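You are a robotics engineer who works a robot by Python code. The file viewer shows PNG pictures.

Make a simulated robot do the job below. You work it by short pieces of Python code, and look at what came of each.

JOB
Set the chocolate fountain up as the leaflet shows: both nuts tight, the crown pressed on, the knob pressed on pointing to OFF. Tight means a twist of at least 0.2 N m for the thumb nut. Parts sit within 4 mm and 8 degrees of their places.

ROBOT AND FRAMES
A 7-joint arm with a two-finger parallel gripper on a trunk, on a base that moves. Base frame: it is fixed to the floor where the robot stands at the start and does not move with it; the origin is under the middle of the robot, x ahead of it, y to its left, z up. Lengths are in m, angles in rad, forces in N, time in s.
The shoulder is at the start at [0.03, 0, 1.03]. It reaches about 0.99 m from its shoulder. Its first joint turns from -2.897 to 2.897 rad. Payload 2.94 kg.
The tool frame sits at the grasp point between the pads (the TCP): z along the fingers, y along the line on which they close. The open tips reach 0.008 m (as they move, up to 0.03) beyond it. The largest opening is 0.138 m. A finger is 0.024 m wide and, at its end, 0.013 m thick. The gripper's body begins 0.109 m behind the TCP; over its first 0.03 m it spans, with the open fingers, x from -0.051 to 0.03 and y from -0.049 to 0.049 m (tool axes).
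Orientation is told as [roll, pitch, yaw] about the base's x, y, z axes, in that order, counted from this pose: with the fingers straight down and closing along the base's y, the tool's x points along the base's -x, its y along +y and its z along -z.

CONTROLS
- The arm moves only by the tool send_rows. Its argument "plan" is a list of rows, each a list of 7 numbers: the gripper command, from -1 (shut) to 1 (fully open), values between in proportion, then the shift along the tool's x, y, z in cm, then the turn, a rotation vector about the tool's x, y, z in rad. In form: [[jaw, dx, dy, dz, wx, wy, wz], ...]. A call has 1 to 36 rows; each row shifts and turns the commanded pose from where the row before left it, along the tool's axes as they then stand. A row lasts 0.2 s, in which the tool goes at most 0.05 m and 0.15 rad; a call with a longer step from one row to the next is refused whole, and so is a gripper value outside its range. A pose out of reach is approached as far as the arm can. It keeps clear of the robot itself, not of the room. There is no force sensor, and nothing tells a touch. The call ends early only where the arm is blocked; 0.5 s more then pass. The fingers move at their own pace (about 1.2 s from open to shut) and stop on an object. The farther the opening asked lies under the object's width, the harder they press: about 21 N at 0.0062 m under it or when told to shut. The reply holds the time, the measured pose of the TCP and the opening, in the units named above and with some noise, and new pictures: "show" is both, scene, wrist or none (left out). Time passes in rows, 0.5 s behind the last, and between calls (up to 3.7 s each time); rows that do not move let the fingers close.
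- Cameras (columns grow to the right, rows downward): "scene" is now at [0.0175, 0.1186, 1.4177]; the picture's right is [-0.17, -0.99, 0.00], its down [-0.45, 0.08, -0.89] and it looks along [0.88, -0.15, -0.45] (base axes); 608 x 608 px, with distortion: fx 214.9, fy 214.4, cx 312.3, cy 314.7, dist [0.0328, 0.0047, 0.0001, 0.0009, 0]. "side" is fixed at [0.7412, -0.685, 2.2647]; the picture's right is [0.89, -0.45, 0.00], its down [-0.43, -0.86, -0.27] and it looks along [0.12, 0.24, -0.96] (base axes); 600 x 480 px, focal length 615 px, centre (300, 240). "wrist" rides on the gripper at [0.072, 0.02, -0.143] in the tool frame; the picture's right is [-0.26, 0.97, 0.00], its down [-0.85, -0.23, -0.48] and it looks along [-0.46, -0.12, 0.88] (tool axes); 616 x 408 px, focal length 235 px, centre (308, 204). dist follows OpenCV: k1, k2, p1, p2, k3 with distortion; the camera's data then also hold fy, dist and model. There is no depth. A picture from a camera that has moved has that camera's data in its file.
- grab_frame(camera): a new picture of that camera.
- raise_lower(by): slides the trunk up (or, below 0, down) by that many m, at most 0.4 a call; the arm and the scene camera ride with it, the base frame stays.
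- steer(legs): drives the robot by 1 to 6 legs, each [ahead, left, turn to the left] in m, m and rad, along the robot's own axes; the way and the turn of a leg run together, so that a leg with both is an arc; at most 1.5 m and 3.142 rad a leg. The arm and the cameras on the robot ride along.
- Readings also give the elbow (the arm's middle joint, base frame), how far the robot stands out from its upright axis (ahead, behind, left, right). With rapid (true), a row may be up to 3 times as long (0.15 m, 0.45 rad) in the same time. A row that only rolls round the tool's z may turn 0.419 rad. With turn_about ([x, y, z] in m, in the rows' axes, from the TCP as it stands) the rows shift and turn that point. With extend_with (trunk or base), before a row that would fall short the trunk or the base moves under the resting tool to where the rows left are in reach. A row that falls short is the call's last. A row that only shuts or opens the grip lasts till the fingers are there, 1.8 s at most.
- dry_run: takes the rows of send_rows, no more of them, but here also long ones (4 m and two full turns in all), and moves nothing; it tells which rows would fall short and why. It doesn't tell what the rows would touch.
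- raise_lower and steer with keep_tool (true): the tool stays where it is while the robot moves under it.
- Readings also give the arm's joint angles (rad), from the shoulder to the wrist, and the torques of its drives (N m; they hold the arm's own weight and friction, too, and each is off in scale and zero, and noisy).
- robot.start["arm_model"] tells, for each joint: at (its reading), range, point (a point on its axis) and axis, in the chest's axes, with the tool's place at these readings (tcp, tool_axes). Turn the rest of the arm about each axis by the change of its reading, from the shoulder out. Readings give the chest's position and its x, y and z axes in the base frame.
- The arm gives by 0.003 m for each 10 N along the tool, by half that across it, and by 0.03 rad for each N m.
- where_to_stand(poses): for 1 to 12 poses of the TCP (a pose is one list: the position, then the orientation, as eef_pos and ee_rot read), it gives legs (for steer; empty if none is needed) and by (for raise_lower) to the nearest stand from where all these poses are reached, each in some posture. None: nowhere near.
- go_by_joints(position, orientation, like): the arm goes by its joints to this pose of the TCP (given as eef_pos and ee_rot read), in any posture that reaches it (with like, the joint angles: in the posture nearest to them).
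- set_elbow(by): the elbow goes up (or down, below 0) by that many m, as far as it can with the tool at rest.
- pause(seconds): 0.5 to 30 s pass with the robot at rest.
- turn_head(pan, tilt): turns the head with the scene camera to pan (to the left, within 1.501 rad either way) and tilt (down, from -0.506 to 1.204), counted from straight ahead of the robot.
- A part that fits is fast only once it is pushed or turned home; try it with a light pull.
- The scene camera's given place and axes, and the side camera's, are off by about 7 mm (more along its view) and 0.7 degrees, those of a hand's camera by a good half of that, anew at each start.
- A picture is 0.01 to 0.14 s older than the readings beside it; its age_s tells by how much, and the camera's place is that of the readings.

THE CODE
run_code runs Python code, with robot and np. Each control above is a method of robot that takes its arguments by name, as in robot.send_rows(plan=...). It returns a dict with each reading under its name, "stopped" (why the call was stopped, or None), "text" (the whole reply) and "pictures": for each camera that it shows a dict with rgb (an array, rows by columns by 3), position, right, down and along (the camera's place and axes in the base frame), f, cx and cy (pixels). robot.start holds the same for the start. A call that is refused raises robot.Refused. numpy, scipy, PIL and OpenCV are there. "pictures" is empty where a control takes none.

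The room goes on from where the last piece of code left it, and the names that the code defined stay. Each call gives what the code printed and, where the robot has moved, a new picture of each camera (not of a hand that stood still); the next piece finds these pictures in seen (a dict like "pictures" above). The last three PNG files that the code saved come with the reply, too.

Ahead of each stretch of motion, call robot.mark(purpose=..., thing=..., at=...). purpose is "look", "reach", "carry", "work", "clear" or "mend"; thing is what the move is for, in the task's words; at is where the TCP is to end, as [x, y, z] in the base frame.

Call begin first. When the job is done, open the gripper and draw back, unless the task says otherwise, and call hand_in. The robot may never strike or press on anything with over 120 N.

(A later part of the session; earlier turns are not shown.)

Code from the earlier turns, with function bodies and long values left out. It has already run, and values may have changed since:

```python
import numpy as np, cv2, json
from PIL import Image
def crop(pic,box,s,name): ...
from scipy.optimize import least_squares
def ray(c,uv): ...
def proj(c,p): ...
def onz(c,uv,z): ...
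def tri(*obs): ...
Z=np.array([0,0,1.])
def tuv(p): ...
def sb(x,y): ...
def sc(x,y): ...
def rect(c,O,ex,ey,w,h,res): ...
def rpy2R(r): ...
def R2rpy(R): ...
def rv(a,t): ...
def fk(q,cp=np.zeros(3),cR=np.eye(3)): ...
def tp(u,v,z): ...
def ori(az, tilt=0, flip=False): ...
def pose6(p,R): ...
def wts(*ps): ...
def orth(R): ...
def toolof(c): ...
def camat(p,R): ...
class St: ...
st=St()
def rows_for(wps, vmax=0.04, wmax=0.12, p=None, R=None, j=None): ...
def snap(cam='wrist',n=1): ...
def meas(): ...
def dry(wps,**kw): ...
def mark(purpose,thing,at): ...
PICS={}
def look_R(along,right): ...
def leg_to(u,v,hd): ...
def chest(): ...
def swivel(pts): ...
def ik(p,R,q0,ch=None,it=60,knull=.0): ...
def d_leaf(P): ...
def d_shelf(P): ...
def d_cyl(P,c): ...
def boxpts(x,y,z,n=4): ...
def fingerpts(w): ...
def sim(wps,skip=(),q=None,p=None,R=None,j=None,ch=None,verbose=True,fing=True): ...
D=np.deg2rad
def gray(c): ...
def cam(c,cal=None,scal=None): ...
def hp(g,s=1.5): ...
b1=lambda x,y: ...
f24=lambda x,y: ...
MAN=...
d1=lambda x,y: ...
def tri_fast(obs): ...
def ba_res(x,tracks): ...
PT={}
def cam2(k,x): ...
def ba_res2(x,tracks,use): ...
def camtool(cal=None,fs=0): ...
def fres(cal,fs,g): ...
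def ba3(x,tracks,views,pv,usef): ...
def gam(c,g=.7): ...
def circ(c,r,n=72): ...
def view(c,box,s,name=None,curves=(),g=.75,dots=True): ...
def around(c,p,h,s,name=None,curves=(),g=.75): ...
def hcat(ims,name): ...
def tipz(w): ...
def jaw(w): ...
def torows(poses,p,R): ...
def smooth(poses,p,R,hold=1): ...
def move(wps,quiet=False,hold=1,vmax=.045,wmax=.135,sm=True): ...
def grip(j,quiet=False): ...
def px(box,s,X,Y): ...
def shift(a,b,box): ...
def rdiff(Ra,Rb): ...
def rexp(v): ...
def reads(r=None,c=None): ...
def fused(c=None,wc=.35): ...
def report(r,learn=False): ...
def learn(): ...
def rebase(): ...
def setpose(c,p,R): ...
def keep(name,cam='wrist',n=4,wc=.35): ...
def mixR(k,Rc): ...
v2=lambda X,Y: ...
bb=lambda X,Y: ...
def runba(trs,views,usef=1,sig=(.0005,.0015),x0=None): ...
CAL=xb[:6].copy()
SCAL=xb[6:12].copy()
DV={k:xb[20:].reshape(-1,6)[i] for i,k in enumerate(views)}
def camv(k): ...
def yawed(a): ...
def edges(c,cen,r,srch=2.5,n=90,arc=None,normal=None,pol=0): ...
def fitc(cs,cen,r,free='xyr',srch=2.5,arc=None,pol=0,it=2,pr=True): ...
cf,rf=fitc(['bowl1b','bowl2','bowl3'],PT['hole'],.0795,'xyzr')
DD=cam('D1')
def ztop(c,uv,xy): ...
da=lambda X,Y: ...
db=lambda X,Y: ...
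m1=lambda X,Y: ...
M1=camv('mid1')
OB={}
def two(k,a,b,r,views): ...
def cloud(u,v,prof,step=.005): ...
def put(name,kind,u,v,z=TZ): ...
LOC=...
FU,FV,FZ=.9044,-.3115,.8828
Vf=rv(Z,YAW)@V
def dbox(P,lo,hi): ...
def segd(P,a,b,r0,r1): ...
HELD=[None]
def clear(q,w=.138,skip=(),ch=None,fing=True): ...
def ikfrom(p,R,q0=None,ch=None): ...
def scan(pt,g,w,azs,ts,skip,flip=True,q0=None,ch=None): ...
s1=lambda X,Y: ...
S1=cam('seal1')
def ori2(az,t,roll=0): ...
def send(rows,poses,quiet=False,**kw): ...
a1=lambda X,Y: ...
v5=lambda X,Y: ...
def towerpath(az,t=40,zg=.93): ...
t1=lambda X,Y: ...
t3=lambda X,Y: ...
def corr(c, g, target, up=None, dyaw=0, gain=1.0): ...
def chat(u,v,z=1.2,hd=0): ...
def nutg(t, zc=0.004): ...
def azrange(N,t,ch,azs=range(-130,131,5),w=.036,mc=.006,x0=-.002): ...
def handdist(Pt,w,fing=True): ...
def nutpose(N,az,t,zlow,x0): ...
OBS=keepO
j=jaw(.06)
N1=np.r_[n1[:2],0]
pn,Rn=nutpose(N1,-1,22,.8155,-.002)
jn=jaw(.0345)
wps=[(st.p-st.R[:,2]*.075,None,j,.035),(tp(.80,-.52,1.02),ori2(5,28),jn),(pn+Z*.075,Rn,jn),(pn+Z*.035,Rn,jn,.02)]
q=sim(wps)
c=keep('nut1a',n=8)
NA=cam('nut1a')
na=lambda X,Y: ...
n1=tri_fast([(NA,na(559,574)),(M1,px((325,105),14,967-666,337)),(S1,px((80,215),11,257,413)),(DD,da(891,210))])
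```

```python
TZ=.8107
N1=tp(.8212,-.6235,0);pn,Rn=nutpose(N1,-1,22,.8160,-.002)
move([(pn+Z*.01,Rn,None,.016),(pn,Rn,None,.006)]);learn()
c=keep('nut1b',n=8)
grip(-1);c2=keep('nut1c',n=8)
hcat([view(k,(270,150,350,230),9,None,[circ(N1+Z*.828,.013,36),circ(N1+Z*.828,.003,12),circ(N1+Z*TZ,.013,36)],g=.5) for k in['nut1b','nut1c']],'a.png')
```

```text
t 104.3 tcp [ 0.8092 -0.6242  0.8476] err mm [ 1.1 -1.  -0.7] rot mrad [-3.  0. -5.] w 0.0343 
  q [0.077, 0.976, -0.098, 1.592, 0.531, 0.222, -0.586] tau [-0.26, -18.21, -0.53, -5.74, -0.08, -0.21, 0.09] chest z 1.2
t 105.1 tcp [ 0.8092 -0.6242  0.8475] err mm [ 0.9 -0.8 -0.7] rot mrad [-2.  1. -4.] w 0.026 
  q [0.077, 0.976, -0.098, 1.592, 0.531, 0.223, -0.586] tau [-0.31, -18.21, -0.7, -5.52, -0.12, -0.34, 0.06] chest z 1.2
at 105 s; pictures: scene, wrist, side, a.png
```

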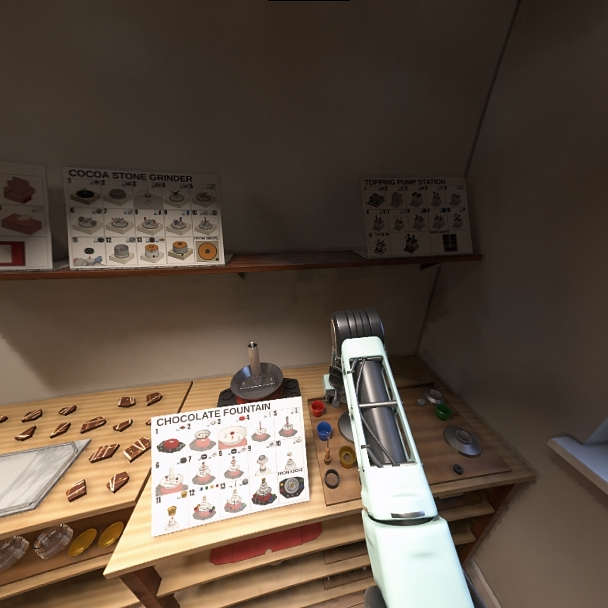

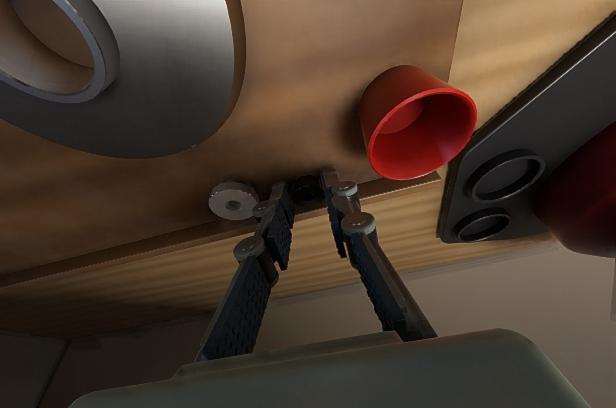

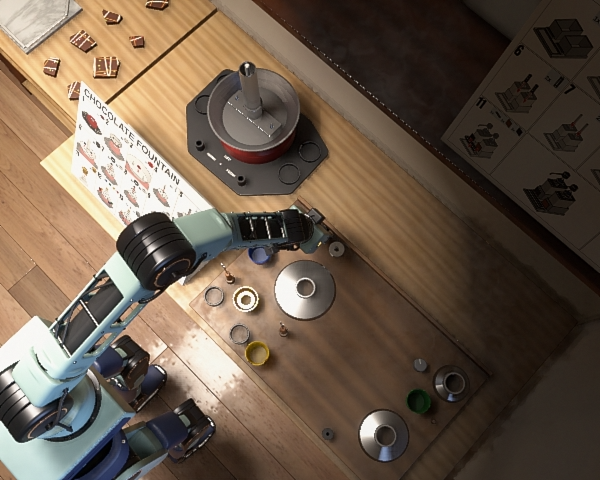

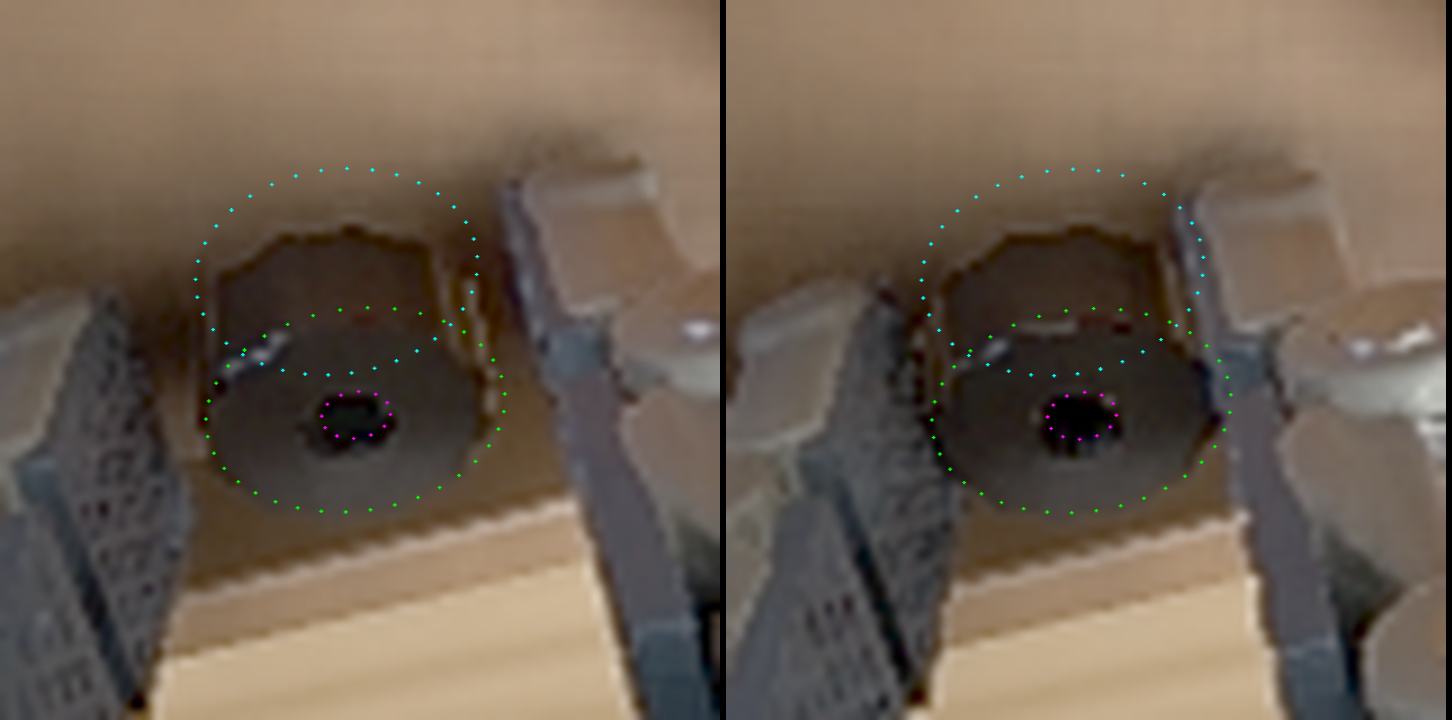

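```python
from scipy.sparse import lil_matrix
CIRC={'white':(OB['white'],['nut1a','nut1b','seal1','seal3','mid1','bowl1b','d1','D1']),
'red':(OB['red'],['nut1a','nut1b','seal1','seal3','seal4','seal5','bowl6','bowl10','mid1','d1','tow3','D1']),
'yellow':(OB['yellow'],['seal1','seal3','mid1','tow1','tow3','bowl5','D1']),
'ring2':(OB['ring2'],['seal1','seal3','tow1','tow3','bowl2','D1']),
'floorT':((cf,rf),['bowl1b','bowl2','bowl3','mid1']),
'floorF':((tp(.9048,-.3112,FZ),rf),['bowl10','seal4','seal5','aug5','aug6','aug9','tow6']),
'tierL':(OB['tierL'],['seal3','nut1a','nut1b','D2']),
'blue':((tp(.6716,-.559,.853),.0265),['mid1','seal4','seal5','bowl10','bowl6','tow1','tow3','D1']),
'green':((tp(.6774,-1.0567,.853),.0265),['aug1','aug2','aug4','tow1','tow3','bowl1b','D1'])}
MAN['nut1'].update(nut1a=na(559,574),nut1b=px((270,150),9,350,425),seal1=px((80,215),11,257,413),mid1=px((325,105),14,967-666,337))
MAN['fhole'].update(tow1=t1(739,436),tow2=px((200,30),4,589,222),seal1=(385,41));MAN['fhole2'].update(tow1=t1(330,461),tow2=px((200,30),4,85,249));MAN['nut2']['tow1']=t1(141,471)
def bigba(CIRC,PTS,usef=0):
    obs=[];names=list(CIRC);vw=sorted({v for k in CIRC for v in CIRC[k][1] if v[0]!='D'}|{v for o in PTS.values() for v in o if v[0]!='D'})
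    for i,k in enumerate(names):
        (ce,r),vs=CIRC[k]
        for v in vs:
            cc,E=edges(camv(v),ce,r,1.8,n=48)
            if len(E)>8: obs.append((i,v,E))
    pn_=list(PTS);nv=len(vw);o1=13+6*nv;o2=o1+4*len(names)
    x0=np.r_[CAL,SCAL,0,np.concatenate([DV.get(v,np.zeros(6)) for v in vw]),np.concatenate([np.r_[CIRC[k][0][0],CIRC[k][0][1]] for k in names]),np.concatenate([tri_fast([(camv(a),b) for a,b in PTS[k].items()]) for k in pn_]),.0115,.0114,.0066,-.0269,-.0334,-.0665,.0695]
    sg=np.array([[.0012]*3+[.0025]*3 if v in('base1','mid1','bowl1','d1','bowl1b') else [.0005]*3+[.0014]*3 for v in vw])
    def res(x):
        C={v:cam(v,x[:6]+x[13+6*i:19+6*i]) for i,v in enumerate(vw)}
        for v in vw: C[v]['f']=235*(1+x[12]*usef)
        for v in('D0','D1','D2'): C[v]=cam(v,None,x[6:12])
        r=[]
        for i,v,E in obs:
            cc=C[v];xx=x[o1+4*i:o1+4*i+4]
            d=cc['right']*((E[:,0]-cc['cx'])/cc['f'])[:,None]+cc['down']*((E[:,1]-cc['cy'])/cc['f'])[:,None]+cc['along']
            t=(xx[2]-cc['position'][2])/d[:,2];Pp=cc['position']+d*t[:,None];e=Pp-xx[:3];n=np.linalg.norm(e,axis=1)
            Q=xx[:3]+e/n[:,None]*xx[3];uv=proj(cc,Q);tn=proj(cc,Q+1e-4*np.cross(Z,e/n[:,None]))-uv;tn/=np.linalg.norm(tn,axis=1)[:,None]
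            rr=((E-uv)[:,0]*tn[:,1]-(E-uv)[:,1]*tn[:,0])/.4;r.append(np.sign(rr)*np.sqrt(np.log1p(rr**2))*.7)
        for i,k in enumerate(pn_):
            for v,uv in PTS[k].items():
                rr=(proj(C[v],x[o2+3*i:o2+3*i+3])-uv)/.4;r.append(np.sign(rr)*np.sqrt(4*np.log1p(rr**2/4)))
        return np.r_[np.concatenate(r),x[:3]/.004,x[3:6]/.007,x[6:9]/.01,x[9:12]/.012,x[12]/.02,(x[13:o1].reshape(-1,6)/sg).ravel(),fres(x[:6],x[12]*usef,x[-7:])]
    s=least_squares(res,x0,x_scale=.002,max_nfev=14);x=s.x;sd=np.sqrt(np.diag(np.linalg.inv(s.jac.T@s.jac)))
    print('cost',round(s.cost,1),'cal',x[:6]*1e3,'sd',sd[:6]*1e3,'f',x[12],sd[12],x[-7:])
    return x,vw,{k:(x[o1+4*i:o1+4*i+3],x[o1+4*i+3]) for i,k in enumerate(names)},{k:x[o2+3*i:o2+3*i+3] for i,k in enumerate(pn_)}
import time;t0=time.time()
xa,vw,CC,PP=bigba(CIRC,MAN,0);print(time.time()-t0)
for k,(a,b) in CC.items(): print(k,tuv(a),round(b,4))
for k in['shaft','nut1','nut2','fhole','fhole2','kshaft','holdL','holdR']: print(k,tuv(PP[k]))
print({v:np.round(xa[13+6*i:19+6*i]*1e3,1).tolist() for i,v in enumerate(vw)})
```

```text
cost 438.4 cal [ 0.2651 -2.5151  0.2945  8.0416 -1.5288  0.2342] sd [0.1795 0.3321 0.4957 0.7944 0.7789 0.5534] f -7.136054377208615e-21 0.02 [ 0.0117  0.0113  0.0067 -0.0269 -0.0334 -0.0664  0.0696]
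57.18759059906006
white [ 0.8113 -0.6818  0.826 ] 0.0188
red [ 0.7737 -0.5543  0.8537] 0.0266
yellow [ 0.5001 -0.725   0.8528] 0.0258
ring2 [ 0.5044 -0.6597  0.8295] 0.0232
floorT [ 0.6974 -0.8646  0.8242] 0.0796
floorF [ 0.9038 -0.3112  0.8834] 0.0793
tierL [ 0.6876 -0.6951  0.8407] 0.0238
blue [ 0.6721 -0.5594  0.8532] 0.0264
green [ 0.6776 -1.0563  0.8538] 0.0262
shaft [ 0.9046 -0.3113  0.9061]
nut1 [ 0.8214 -0.624   0.8276]
nut2 [ 0.487  -0.9605  0.8273]
fhole [ 0.5163 -0.8008  0.8168]
fhole2 [ 0.5033 -0.9163  0.8167]
kshaft [ 0.7711 -0.3167  0.8191]
holdL [ 0.7672 -0.2452  0.8383]
holdR [ 0.7745 -0.3889  0.837 ]
{'aug1': [0.1, -0.3, -0.1, 0.9, 0.3, 0.2], 'aug2': [-0.2, 0.1, 0.1, -0.2, -0.4, -0.3], 'aug4': [0.0, 0.1, 0.1, -0.4, -0.0, -0.0], 'aug5': [-0.1, -0.2, -0.0, 0.6, -0.3, -0.1], 'aug6': [-0.0, 0.0, -0.1, -0.0, -0.1, -0.0], 'aug9': [-0.0, -0.0, 0.0, 0.0, -0.0, 0.0], 'base1': [0.7, 0.4, 1.7, -0.1, 1.1, -0.5], 'bowl1': [-0.0, -0.0, -0.5, 0.6, 1.1, -0.0], 'bowl10': [0.1, 0.3, -0.4, -0.6, 1.1, 1.3], 'bowl1b': [-0.3, 0.1, -1.1, -2.1, -2.2, -0.8], 'bowl2': [0.2, 0.2, 0.0, 0.3, -1.0, 0.6], 'bowl3': [-0.2, -0.1, -0.5, 0.2, -0.4, -0.0], 'bowl5': [0.3, -0.0, -0.3, -0.0, 1.1, -0.2], 'bowl6': [-0.0, 0.2, -0.1, -0.7, 0.4, 0.4], 'd1': [0.2, 0.9, -0.3, -1.5, 0.4, 0.2], 'mid1': [-0.6, -2.2, -2.1, -2.4, -1.3, -1.0], 'nut1a': [-0.2, -0.6, 1.2, -0.5, -1.1, 0.9], 'nut1b': [0.3, -0.3, 0.7, 1.2, -0.5, 0.3], 'seal1': [0.1, -0.0, 0.3, -0.2, -0.4, -1.0], 'seal3': [-0.2, 0.4, 0.0, 0.5, -0.6, -0.1], 'seal4': [0.0, -0.1, 0.2, -0.5, 0.5, -0.0], 'seal5': [0.0, 0.3, -0.8, -0.8, 0.7, 0.2], 'tow1': [0.2, -0.0, 0.2, 0.4, 1.6, 0.1], 'tow2': [-0.3, -0.1, -0.2, 0.3, -0.6, -0.2], 'tow3': [0.1, 0.2, -0.2, 0.7, 0.5, -0.7], 'tow6': [0.2, -0.0, -0.1, 0.2, 0.3, 0.3]}
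at 105 s; pictures: none, as the robot has not moved
```

```python
CAL=xa[:6].copy();SCAL=xa[6:12].copy();DV={v:xa[13+6*i:19+6*i] for i,v in enumerate(vw)};PT.update(PP);OB.update(CC);DD=cam('D1');M1=camv('mid1');S1=camv('seal1')
AXs=tp(.9043,-.3112,0);ZS=.9150;NL=AXs+Vf*.058;NR=AXs-Vf*.058
rows_=[]
for N in(NL,NR):
    ims=[]
    for v in['bowl10','seal4','seal5','aug9','tow6','tow9']:
        cc=camv(v);uv=np.round(proj(cc,N+Z*(ZS-.008))).astype(int);box=(uv[0]-16,uv[1]-18,uv[0]+16,uv[1]+18)
        ims.append(np.pad(view(cc,box,8,None,[circ(N+Z*ZS,.003,10),circ(N+Z*(ZS-.0218),.008,16)],g=.6),((0,4),(0,4),(0,0))))
    rows_.append(np.hstack(ims))
Image.fromarray(np.vstack(rows_)).save('a.png')
```

```text
at 105 s; pictures: a.png
```

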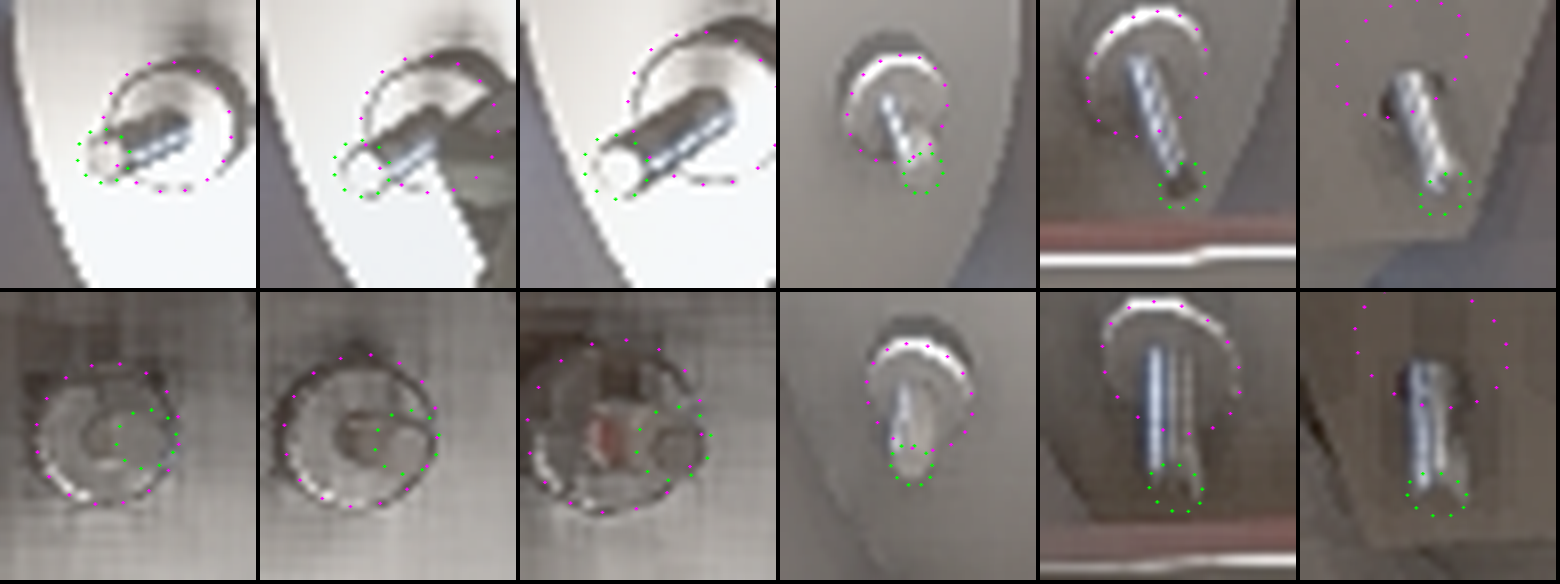

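```python
ZS=.914;FLZ=.8990
pt,Rt=PICS['nut1c']['tool'];nt=onz(cam('nut1c'),px((270,150),9,1076-726,425),.8276);print(tuv(nt))
gN=Rt.T@(nt-pt);up_t=Rt.T@Z;print(gN);NH=.0169
del OBS['nut1'];put('tower','tower',.9043,-.3112,FLZ)
HELD[0]=cloud(0,0,[(.013,-NH),(.013,0)],.008)@Rt+gN
Rp=rv(Z,D(67))@st.R;pp=NR+Z*(ZS+NH+.014)-Rp@gN;print(tuv(pp))
wps=[(st.p+Z*.02,None,-1,.012),(st.p+tp(.005,.01,.09),yawed(D(8)),-1),(pp+tp(-.02,-.07,.015),yawed(D(52)),-1),(pp+Z*.004,Rp,-1,.025),(pp,Rp,-1,.01)]
sim(wps,j=jaw(.026),skip=('studR','flange'));print(dry(wps))
mark('carry','thumb nut',pp-Z*.016)
move(wps);learn()
c=keep('nut1d',n=8);pt,Rt=c['tool'];x=pt+Rt@gN;print(tuv(x),tuv(NR))
view(c,(255,125,355,225),11,'a.png',[circ(x,.013,36),circ(x,.0035,12),circ(NR+Z*ZS,.003,12),circ(NR+Z*FLZ,.004,12)],g=.6)
```

```text
[ 0.8223 -0.6244  0.8276]
[-0.0049 -0.0001  0.0237]
[ 0.9017 -0.3813  0.965 ]
n 21 ikerr 0.0000 q [-0.05  1.2   0.15  0.72  0.23  1.05 -1.15] limit margin 0.68 clear [((0.006, 0), 'rim'), ((0.019, 17), 'bowl'), ((0.022, 20), 'tower'), ((0.025, 0), 'red'), ((0.026, 0), 'white'), ((0.03, 0), 'table')]
('every row is in reach', 14)
t 109.2 tcp [ 0.901  -0.3816  0.9643] err mm [-0.7 -0.3 -0.7] rot mrad [2. 2. 1.] w 0.026 
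  q [-0.049, 1.194, 0.14, 0.723, 0.236, 1.049, -1.155] tau [0.57, -21.93, 1.68, -7.56, 0.4, -0.05, 0.0] chest z 1.1997
[ 0.9067 -0.3693  0.9444] [ 0.9072 -0.3691  0.    ]
at 109 s; pictures: scene, wrist, side, a.png
```

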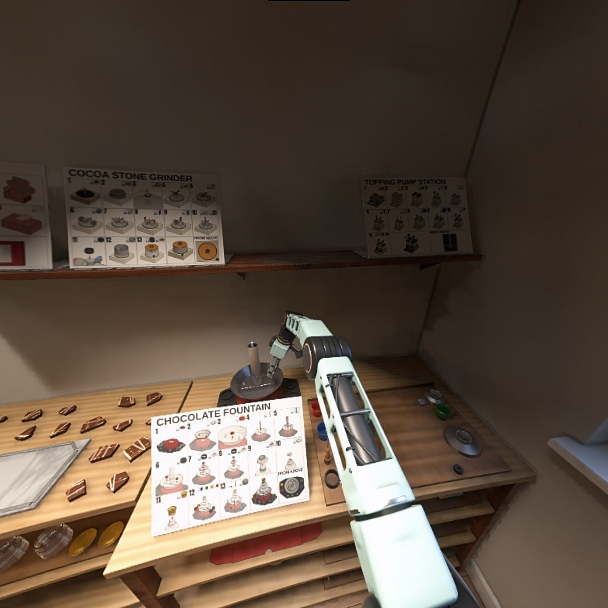

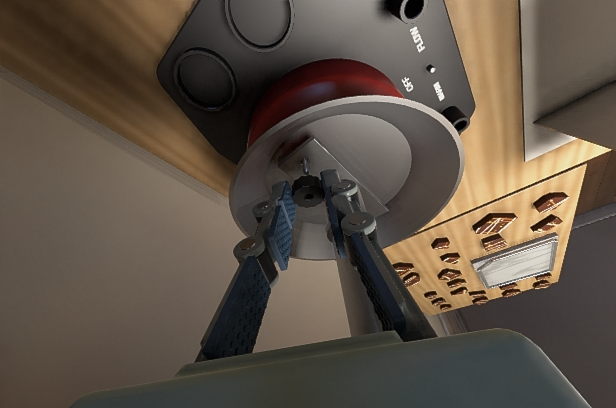

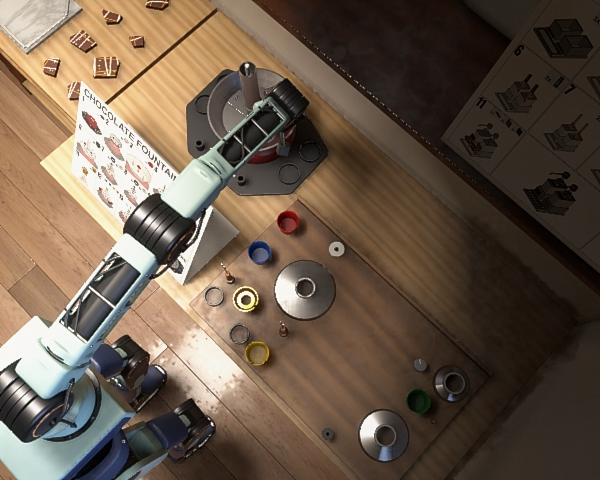

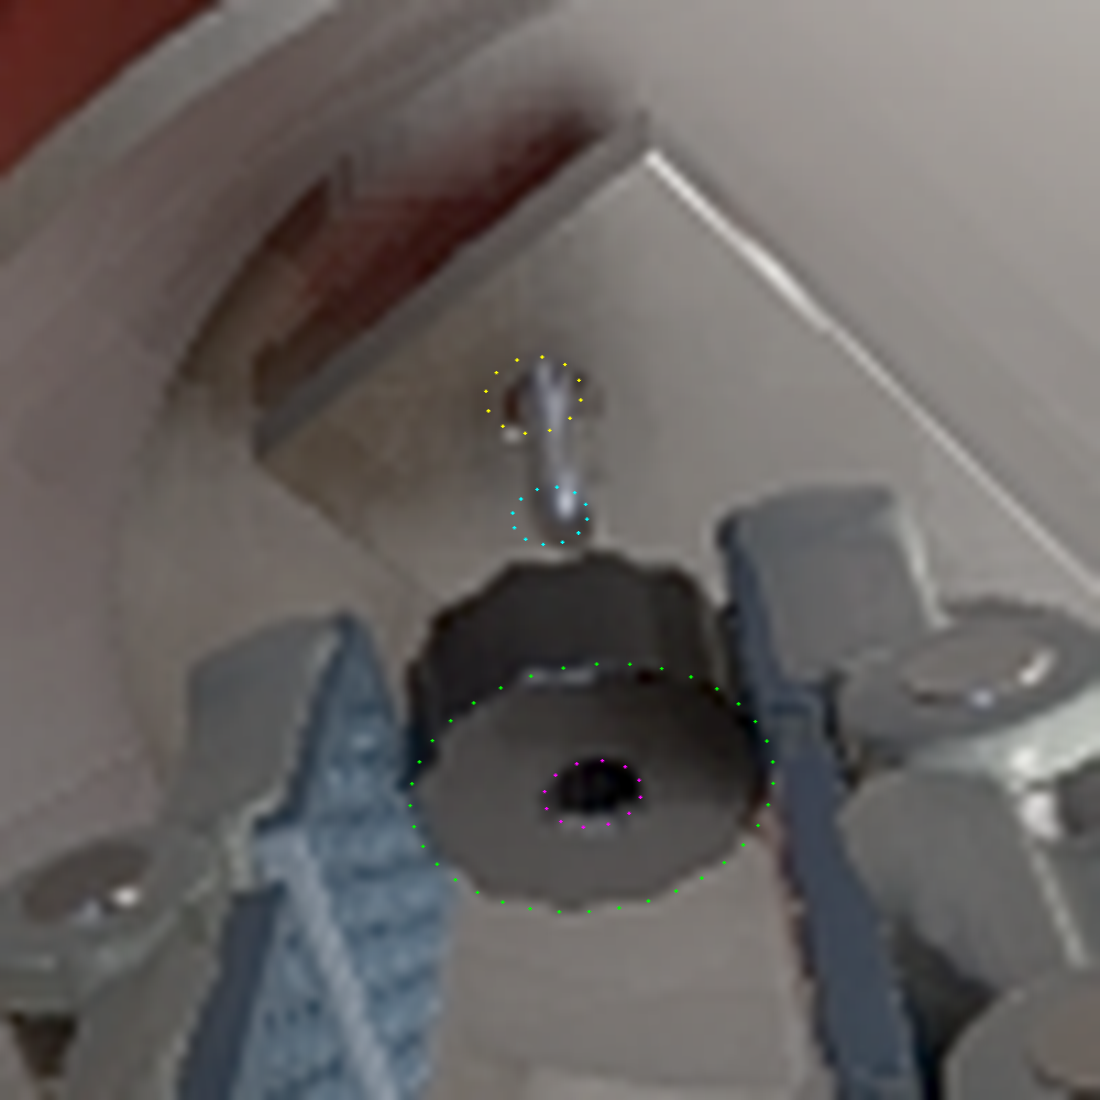

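```python
ND=cam('nut1d');nd=lambda X,Y:px((255,125),11,X,Y)
s_=onz(ND,nd(562,516),ZS);h_=onz(ND,nd(546,398),FLZ);x_=onz(ND,nd(596,791),x[2]);print(tuv(s_),tuv(h_),tuv(x_))
d=(s_+h_)/2-x_;d[2]=0;print(tuv(d));gN=Rt.T@(x_-pt)
p0=st.p+d
move([(p0-Z*.010,None,-1,.006),(p0-Z*.018,None,-1,.003)])
c=keep('nut1e',n=8,wc=0);pt,Rt=c['tool'];x=pt+Rt@gN;print(tuv(x),'foot',x[2]-NH)
view(c,(255,125,355,225),11,'a.png',[circ(x,.013,36),circ(x,.0035,12),circ(np.r_[h_[:2],FLZ],.004,12)],g=.6)
```

```text
[ 0.9065 -0.3685  0.914 ] [ 0.9066 -0.3682  0.899 ] [ 0.9063 -0.3694  0.9444]
[0.0003 0.0011 0.    ]
t 111.0 tcp [ 0.9021 -0.3796  0.9458] err mm [ 0.2  0.7 -1.2] rot mrad [3. 0. 2.] w 0.026 
  q [-0.049, 1.22, 0.145, 0.723, 0.236, 1.021, -1.166] tau [1.0, -21.39, 0.48, -7.81, -0.13, 0.23, 0.1] chest z 1.1996
[ 0.9072 -0.3674  0.9257] foot 0.9087576915796661
at 111 s; pictures: scene, wrist, side, a.png
```

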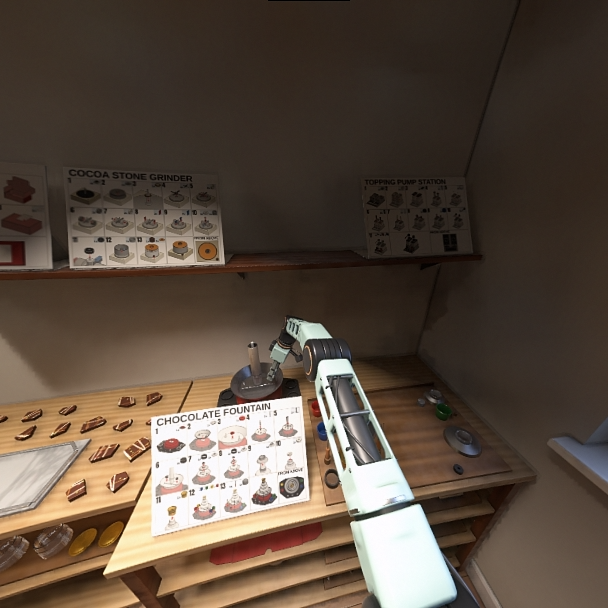

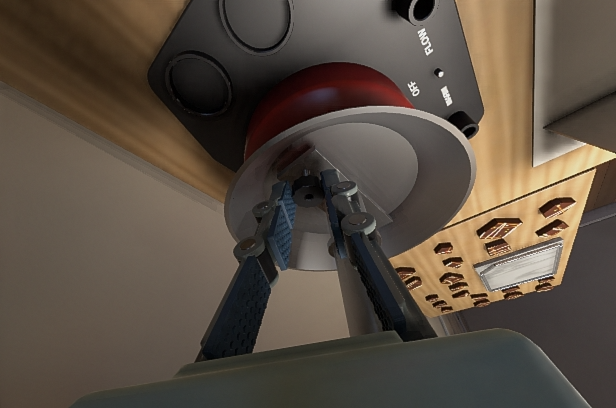

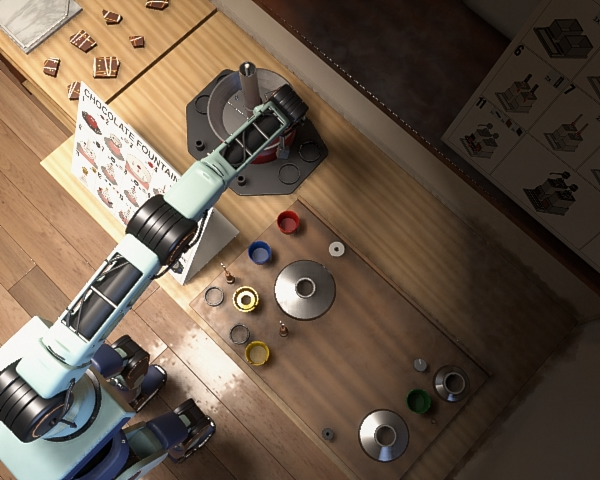

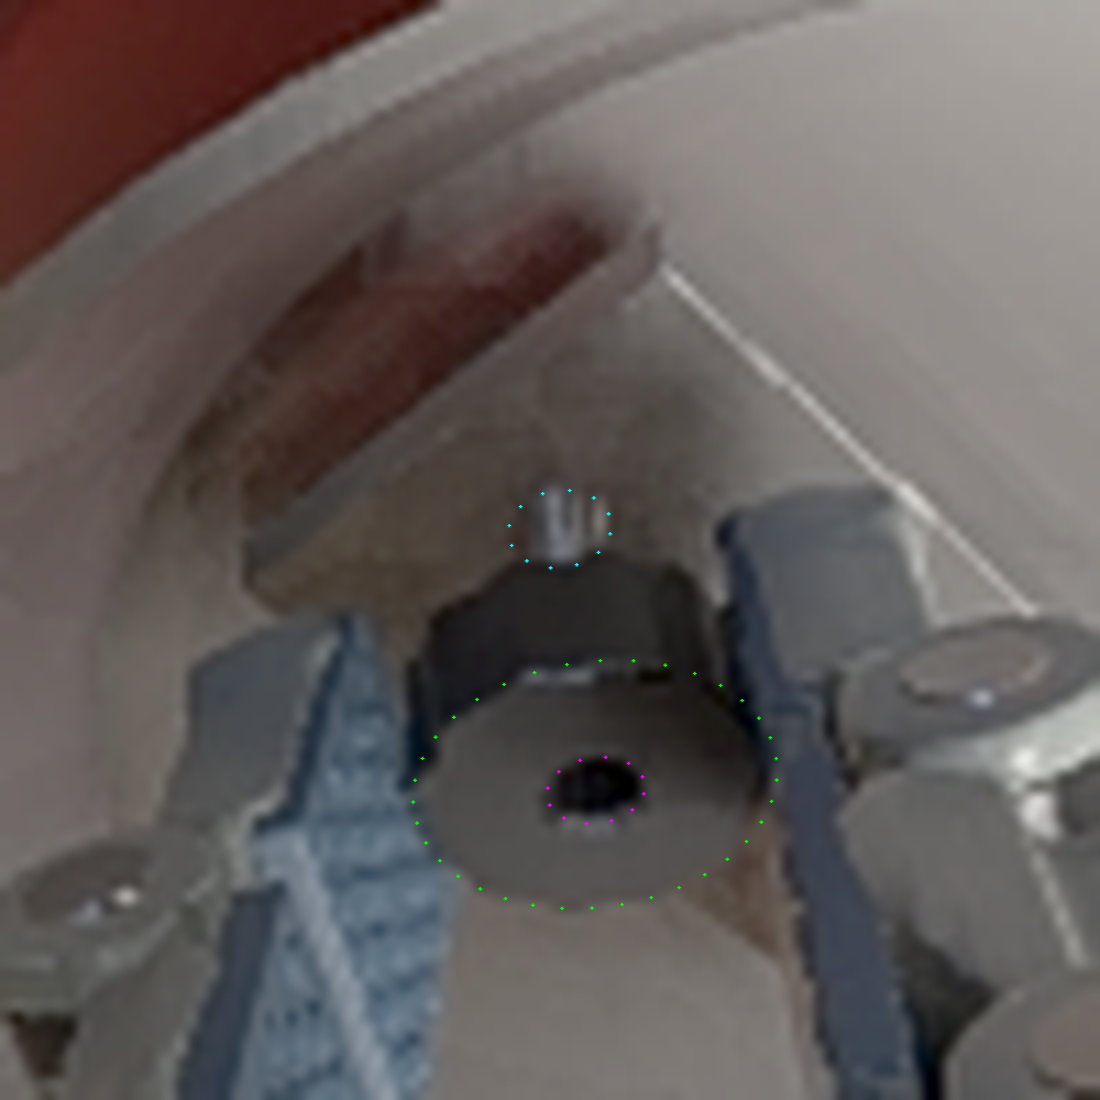

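```python
TAU0={}
def force(r=None,ref=None):
    r=r or st.last;q=np.array(r['joint angles']);t,R,pts,axs=fk(q,*chest());J=np.r_[np.cross(axs,t-pts).T,axs.T]
    dt=np.array(r['joint torques'])-np.array(ref);W=np.diag(1/np.array([.35,.5,.35,.3,.1,.1,.05]))
    A=np.r_[W@J.T,np.diag([1e-3]*3+[3,3,1.5])];w=np.linalg.lstsq(A,np.r_[W@dt,np.zeros(6)],rcond=None)[0]
    return np.round(np.r_[tuv(w[:3]),tuv(w[3:])],2)
ref=PICS['nut1d']['r']['joint torques'];print(force(None,ref))
move([(st.p-Z*.004,None,-1,.002)],sm=False);print(force(None,ref))
c=keep('nut1f',n=8,wc=0);pt,Rt=c['tool'];x=pt+Rt@gN;print(tuv(x),'foot',x[2]-NH)
view(c,(255,125,355,225),11,'a.png',[circ(x,.013,36),circ(x,.0035,12),circ(np.r_[h_[:2],FLZ],.004,12)],g=.6)
```

```text
[-0.43 -1.01  0.33 -0.41  0.18 -0.1 ]
t 111.6 tcp [ 0.9023 -0.3805  0.9427] err mm [ 0.5 -0.2 -0.3] rot mrad [2. 0. 1.] w 0.026 
  q [-0.049, 1.225, 0.145, 0.723, 0.236, 1.018, -1.166] tau [0.12, -21.74, 0.57, -7.56, -0.05, 0.05, 0.1] chest z 1.1997
[-0.33  0.15  0.   -0.59  0.05 -0.18]
[ 0.9075 -0.3684  0.9226] foot 0.9056535452481758
at 112 s; pictures: scene, wrist, side, a.png
```

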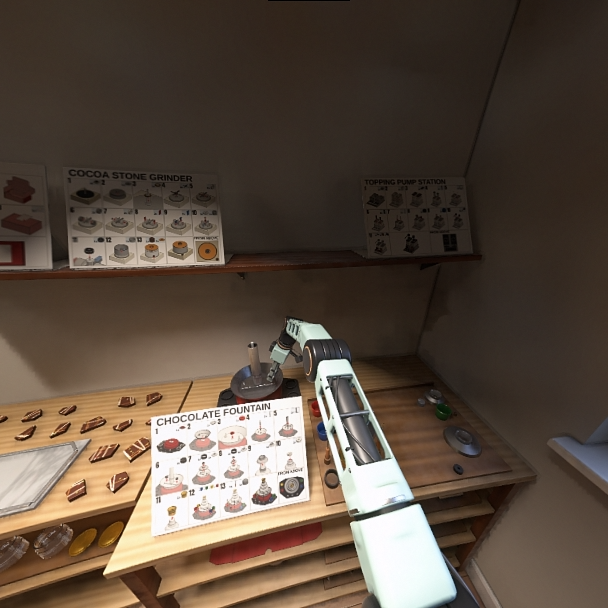

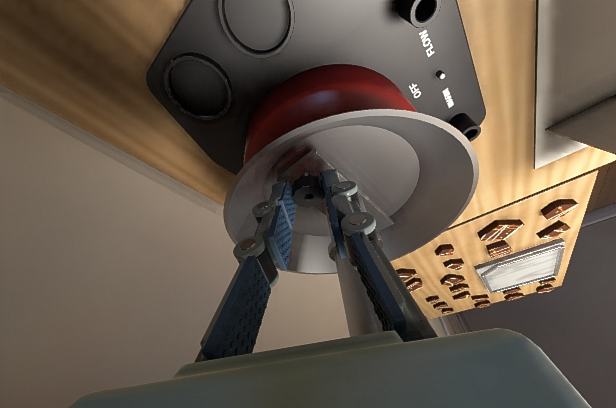

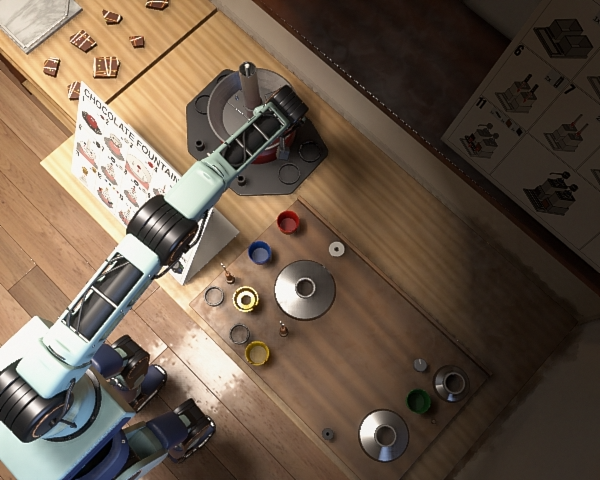

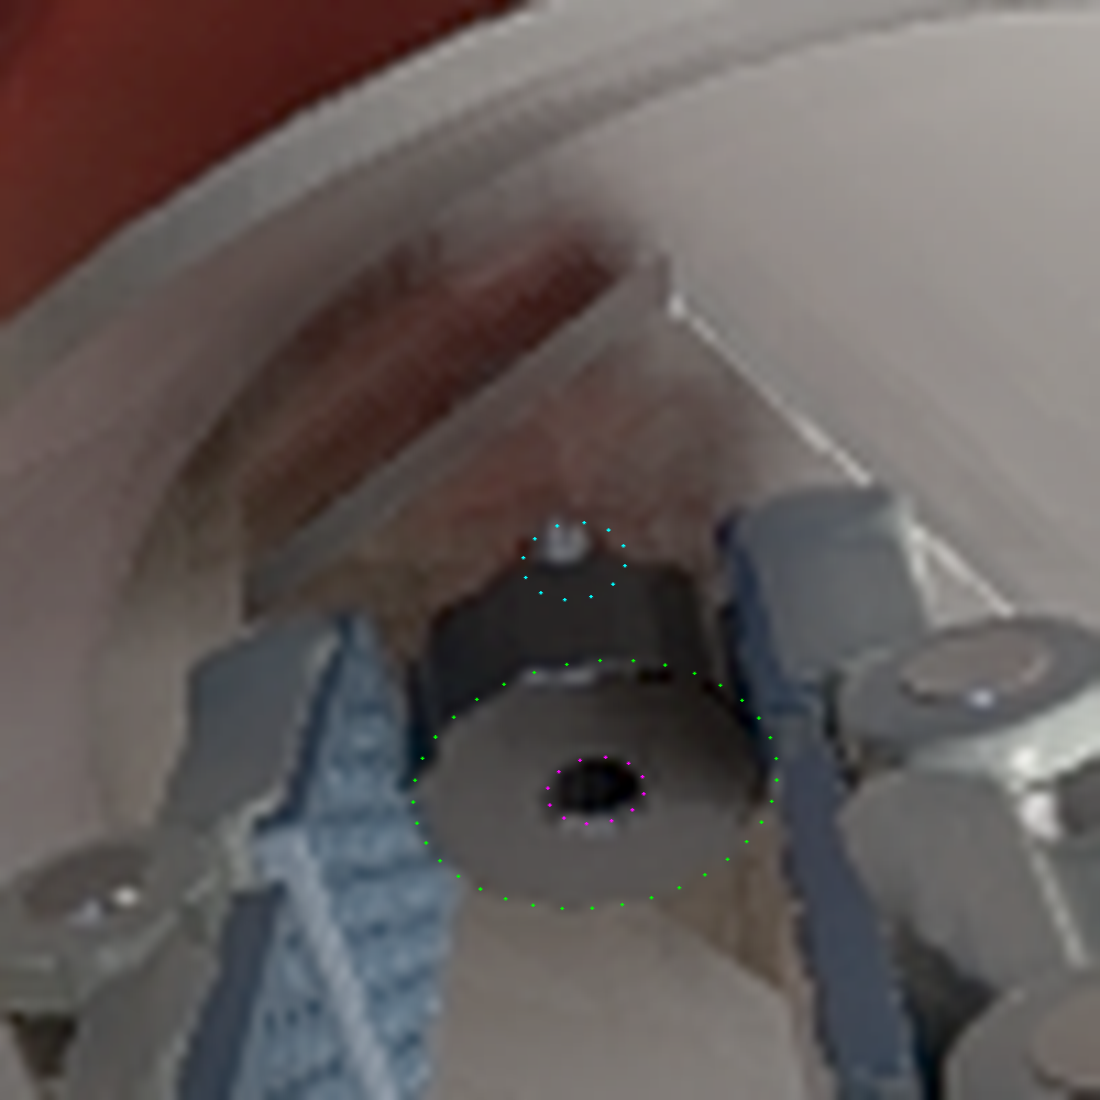

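```python
move([(st.p-Z*.003,None,-1,.002)],sm=False);print(force(None,ref))
c=keep('nut1g',n=8,wc=0);pt,Rt=c['tool'];x=pt+Rt@gN;print(tuv(x),'foot',x[2]-NH)
view(c,(255,125,355,225),11,'a.png',[circ(x,.013,36),circ(x,.0035,12),circ(np.r_[h_[:2],FLZ],.004,12)],g=.6)
```

```text
t 112.3 tcp [ 0.9025 -0.3803  0.9411] err mm [ 0.7 -0.1  1.2] rot mrad [ 3. -1.  1.] w 0.026 
  q [-0.047, 1.229, 0.145, 0.724, 0.236, 1.012, -1.169] tau [0.66, -21.94, 0.34, -7.64, -0.17, 0.23, 0.08] chest z 1.1997
[-0.96 -0.76  0.69 -0.55  0.08 -0.14]
[ 0.9077 -0.3682  0.921 ] foot 0.9040932704257508
at 112 s; pictures: scene, wrist, side, a.png
```

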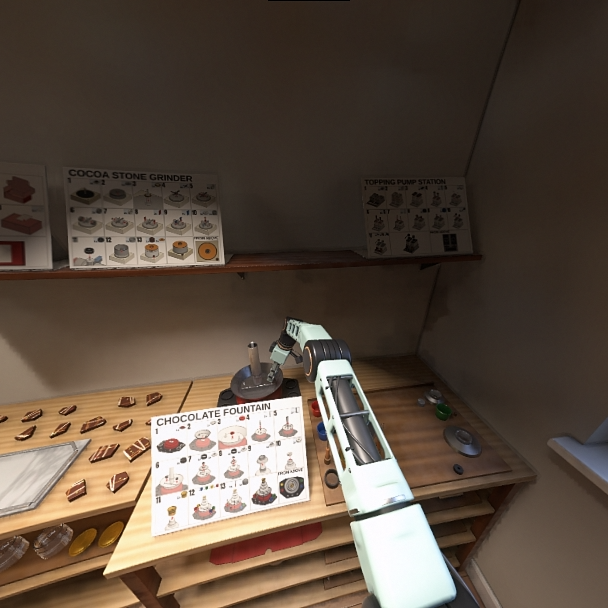

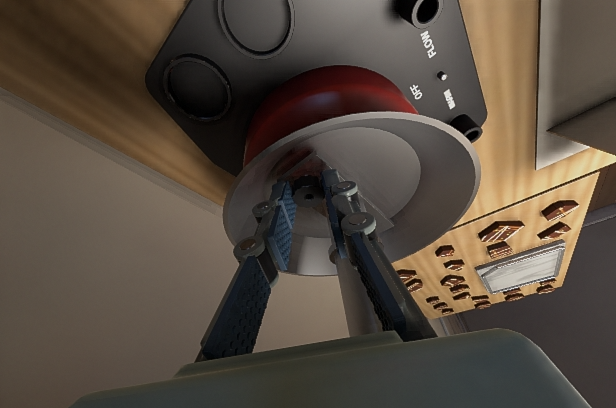

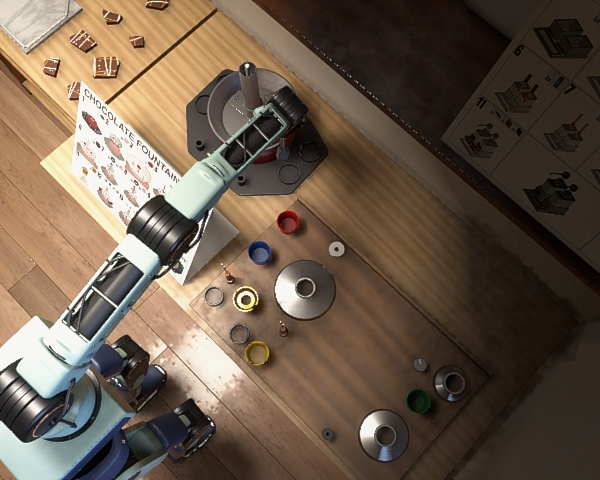

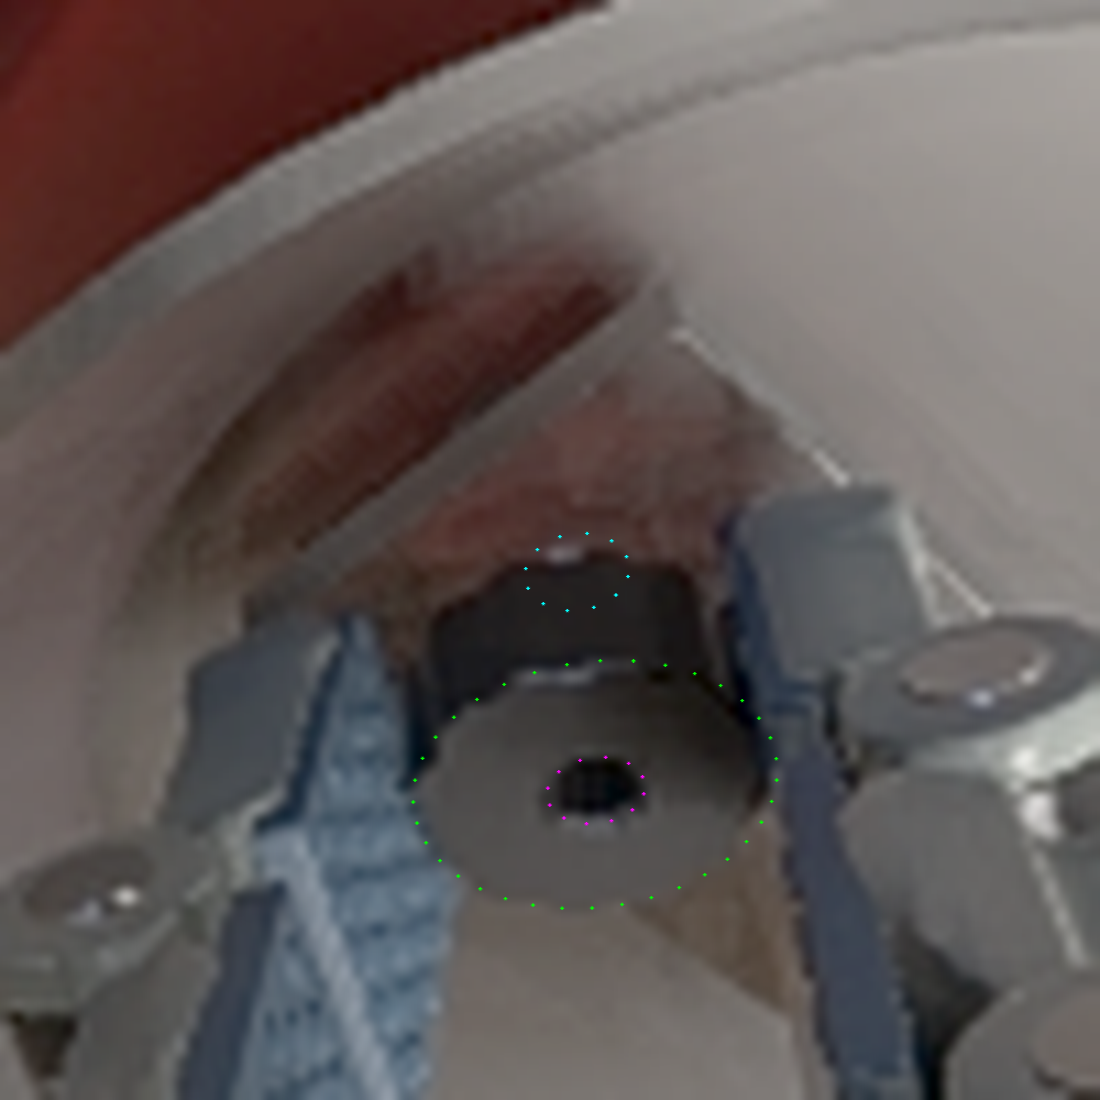

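```python
PICS['D3']=snap('side',12)
n2=PT['nut2']
hcat([view('D3',(305,212,345,252),12,g=.8),view('tow3',(130,60,185,115),12,None,[circ(n2,.013,24),circ(np.r_[n2[:2],TZ],.013,24)],g=.5),view('bowl2',(505,0,565,55),9,None,[circ(n2,.013,24),circ(np.r_[n2[:2],TZ],.013,24)],g=.5)],'a.png')
view(PICS['leafB']['rgb'] is not None and cam('leafB'),(465,140,520,185),18,'b.png',g=.8)
```

```text
at 112 s; pictures: a.png, b.png
```

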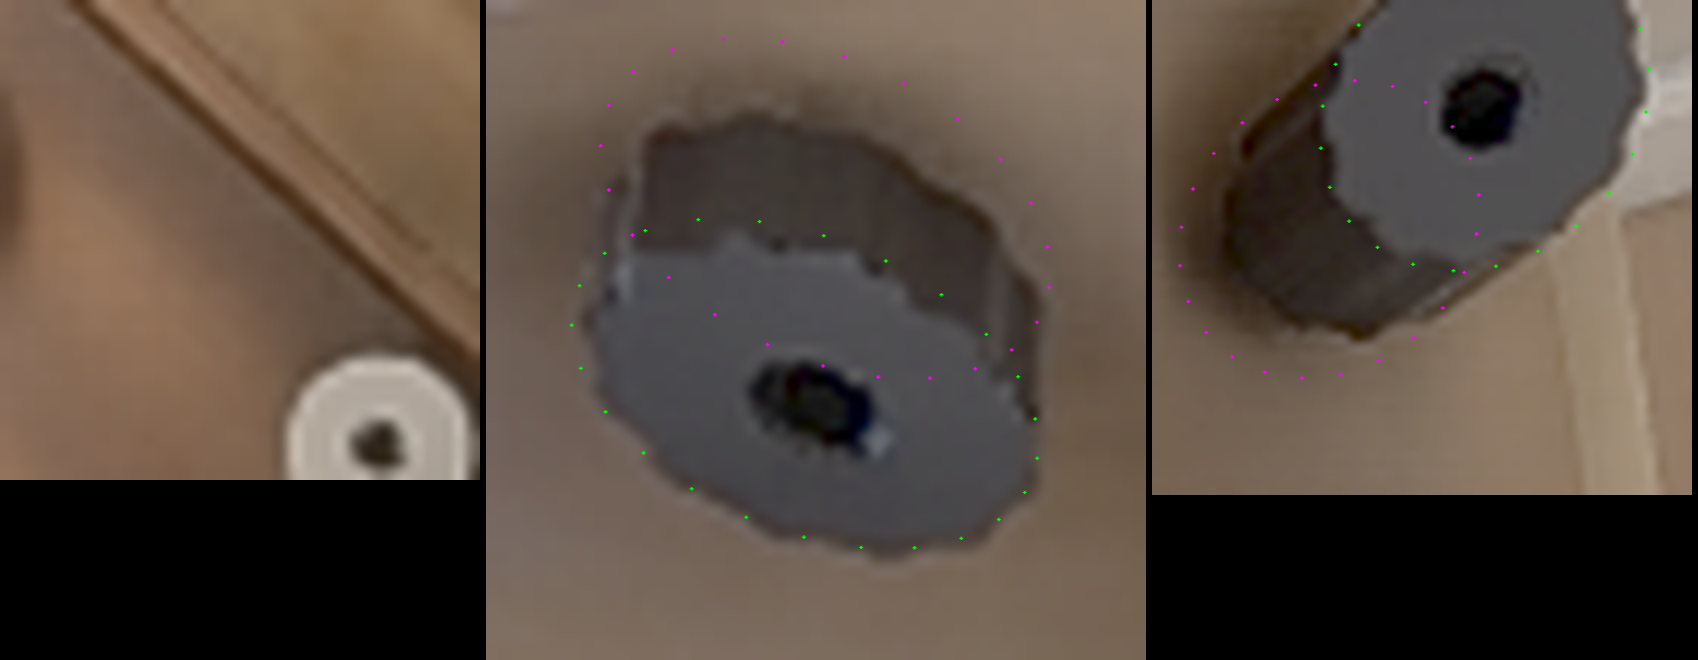

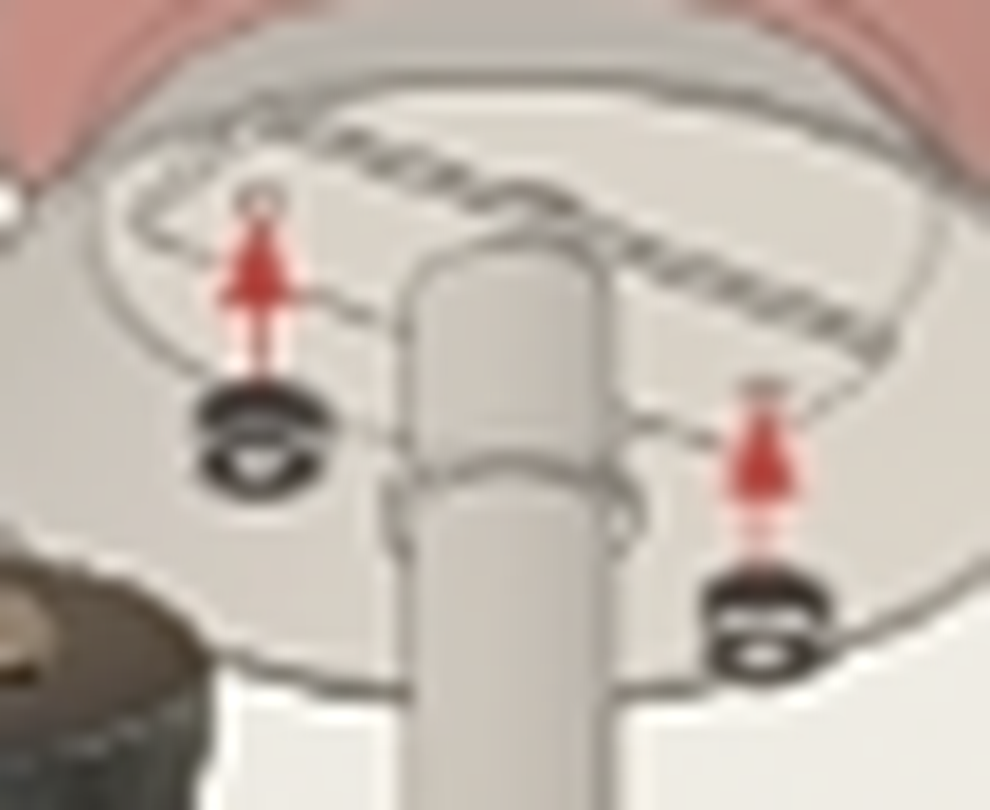

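```python
def vshift(a,b,pts,h=14):
    # true vertical travel of the hand between two pictures, from static points
    out=[]
    for p_ in pts:
        uv=proj(cam(a),p_);x0,y0=np.round(uv).astype(int);s=shift(PICS[a],PICS[b],(x0-h,y0-h,x0+h,y0+h));dz=(proj(cam(a),p_+Z*1e-3)-uv)
        out.append(round(float(s@dz/(dz@dz)),2))
    return out
VP=[onz(cam('nut1g'),(443,77),.819),onz(cam('nut1g'),(415,45),.812),onz(cam('nut1g'),(362,112),.919)]
print(vshift('nut1e','nut1f',VP),vshift('nut1f','nut1g',VP))
move([(st.p-Z*.003,None,-1,.002)],sm=False);print(force(None,ref))
c=keep('nut1h',n=8,wc=0);print(vshift('nut1g','nut1h',VP))
view(c,(255,125,355,225),11,'a.png',g=.6)
```

```text
Traceback (most recent call last):
  File "code79", line 10, in <module>
    print(vshift('nut1e','nut1f',VP),vshift('nut1f','nut1g',VP))
          ~~~~~~^^^^^^^^^^^^^^^^^^^^
  File "code79", line 6, in vshift
    uv=proj(cam(a),p_);x0,y0=np.round(uv).astype(int);s=shift(PICS[a],PICS[b],(x0-h,y0-h,x0+h,y0+h));dz=(proj(cam(a),p_+Z*1e-3)-uv)
                                                        ~~~~~^^^^^^^^^^^^^^^^^^^^^^^^^^^^^^^^^^^^^^^
  File "code26", line 5, in shift
    _,W_=cv2.findTransformECC(A[y0:y1,x0:x1],B,W_,cv2.MOTION_TRANSLATION,(3,50,1e-5),None,3)
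         ~~~~~~~~~~~~~~~~~~~~^^^^^^^^^^^^^^^^^^^^^^^^^^^^^^^^^^^^^^^^^^^^^^^^^^^^^^^^^^^^^^^
cv2.error: OpenCV(4.12.0) /io/opencv/modules/video/src/ecc.cpp:589: error: (-7:Iterations do not converge) The algorithm stopped before its convergence. The correlation is going to be minimized. Images may be uncorrelated or non-overlapped in function 'findTransformECC'
at 112 s; pictures: none, as the robot has not moved
```

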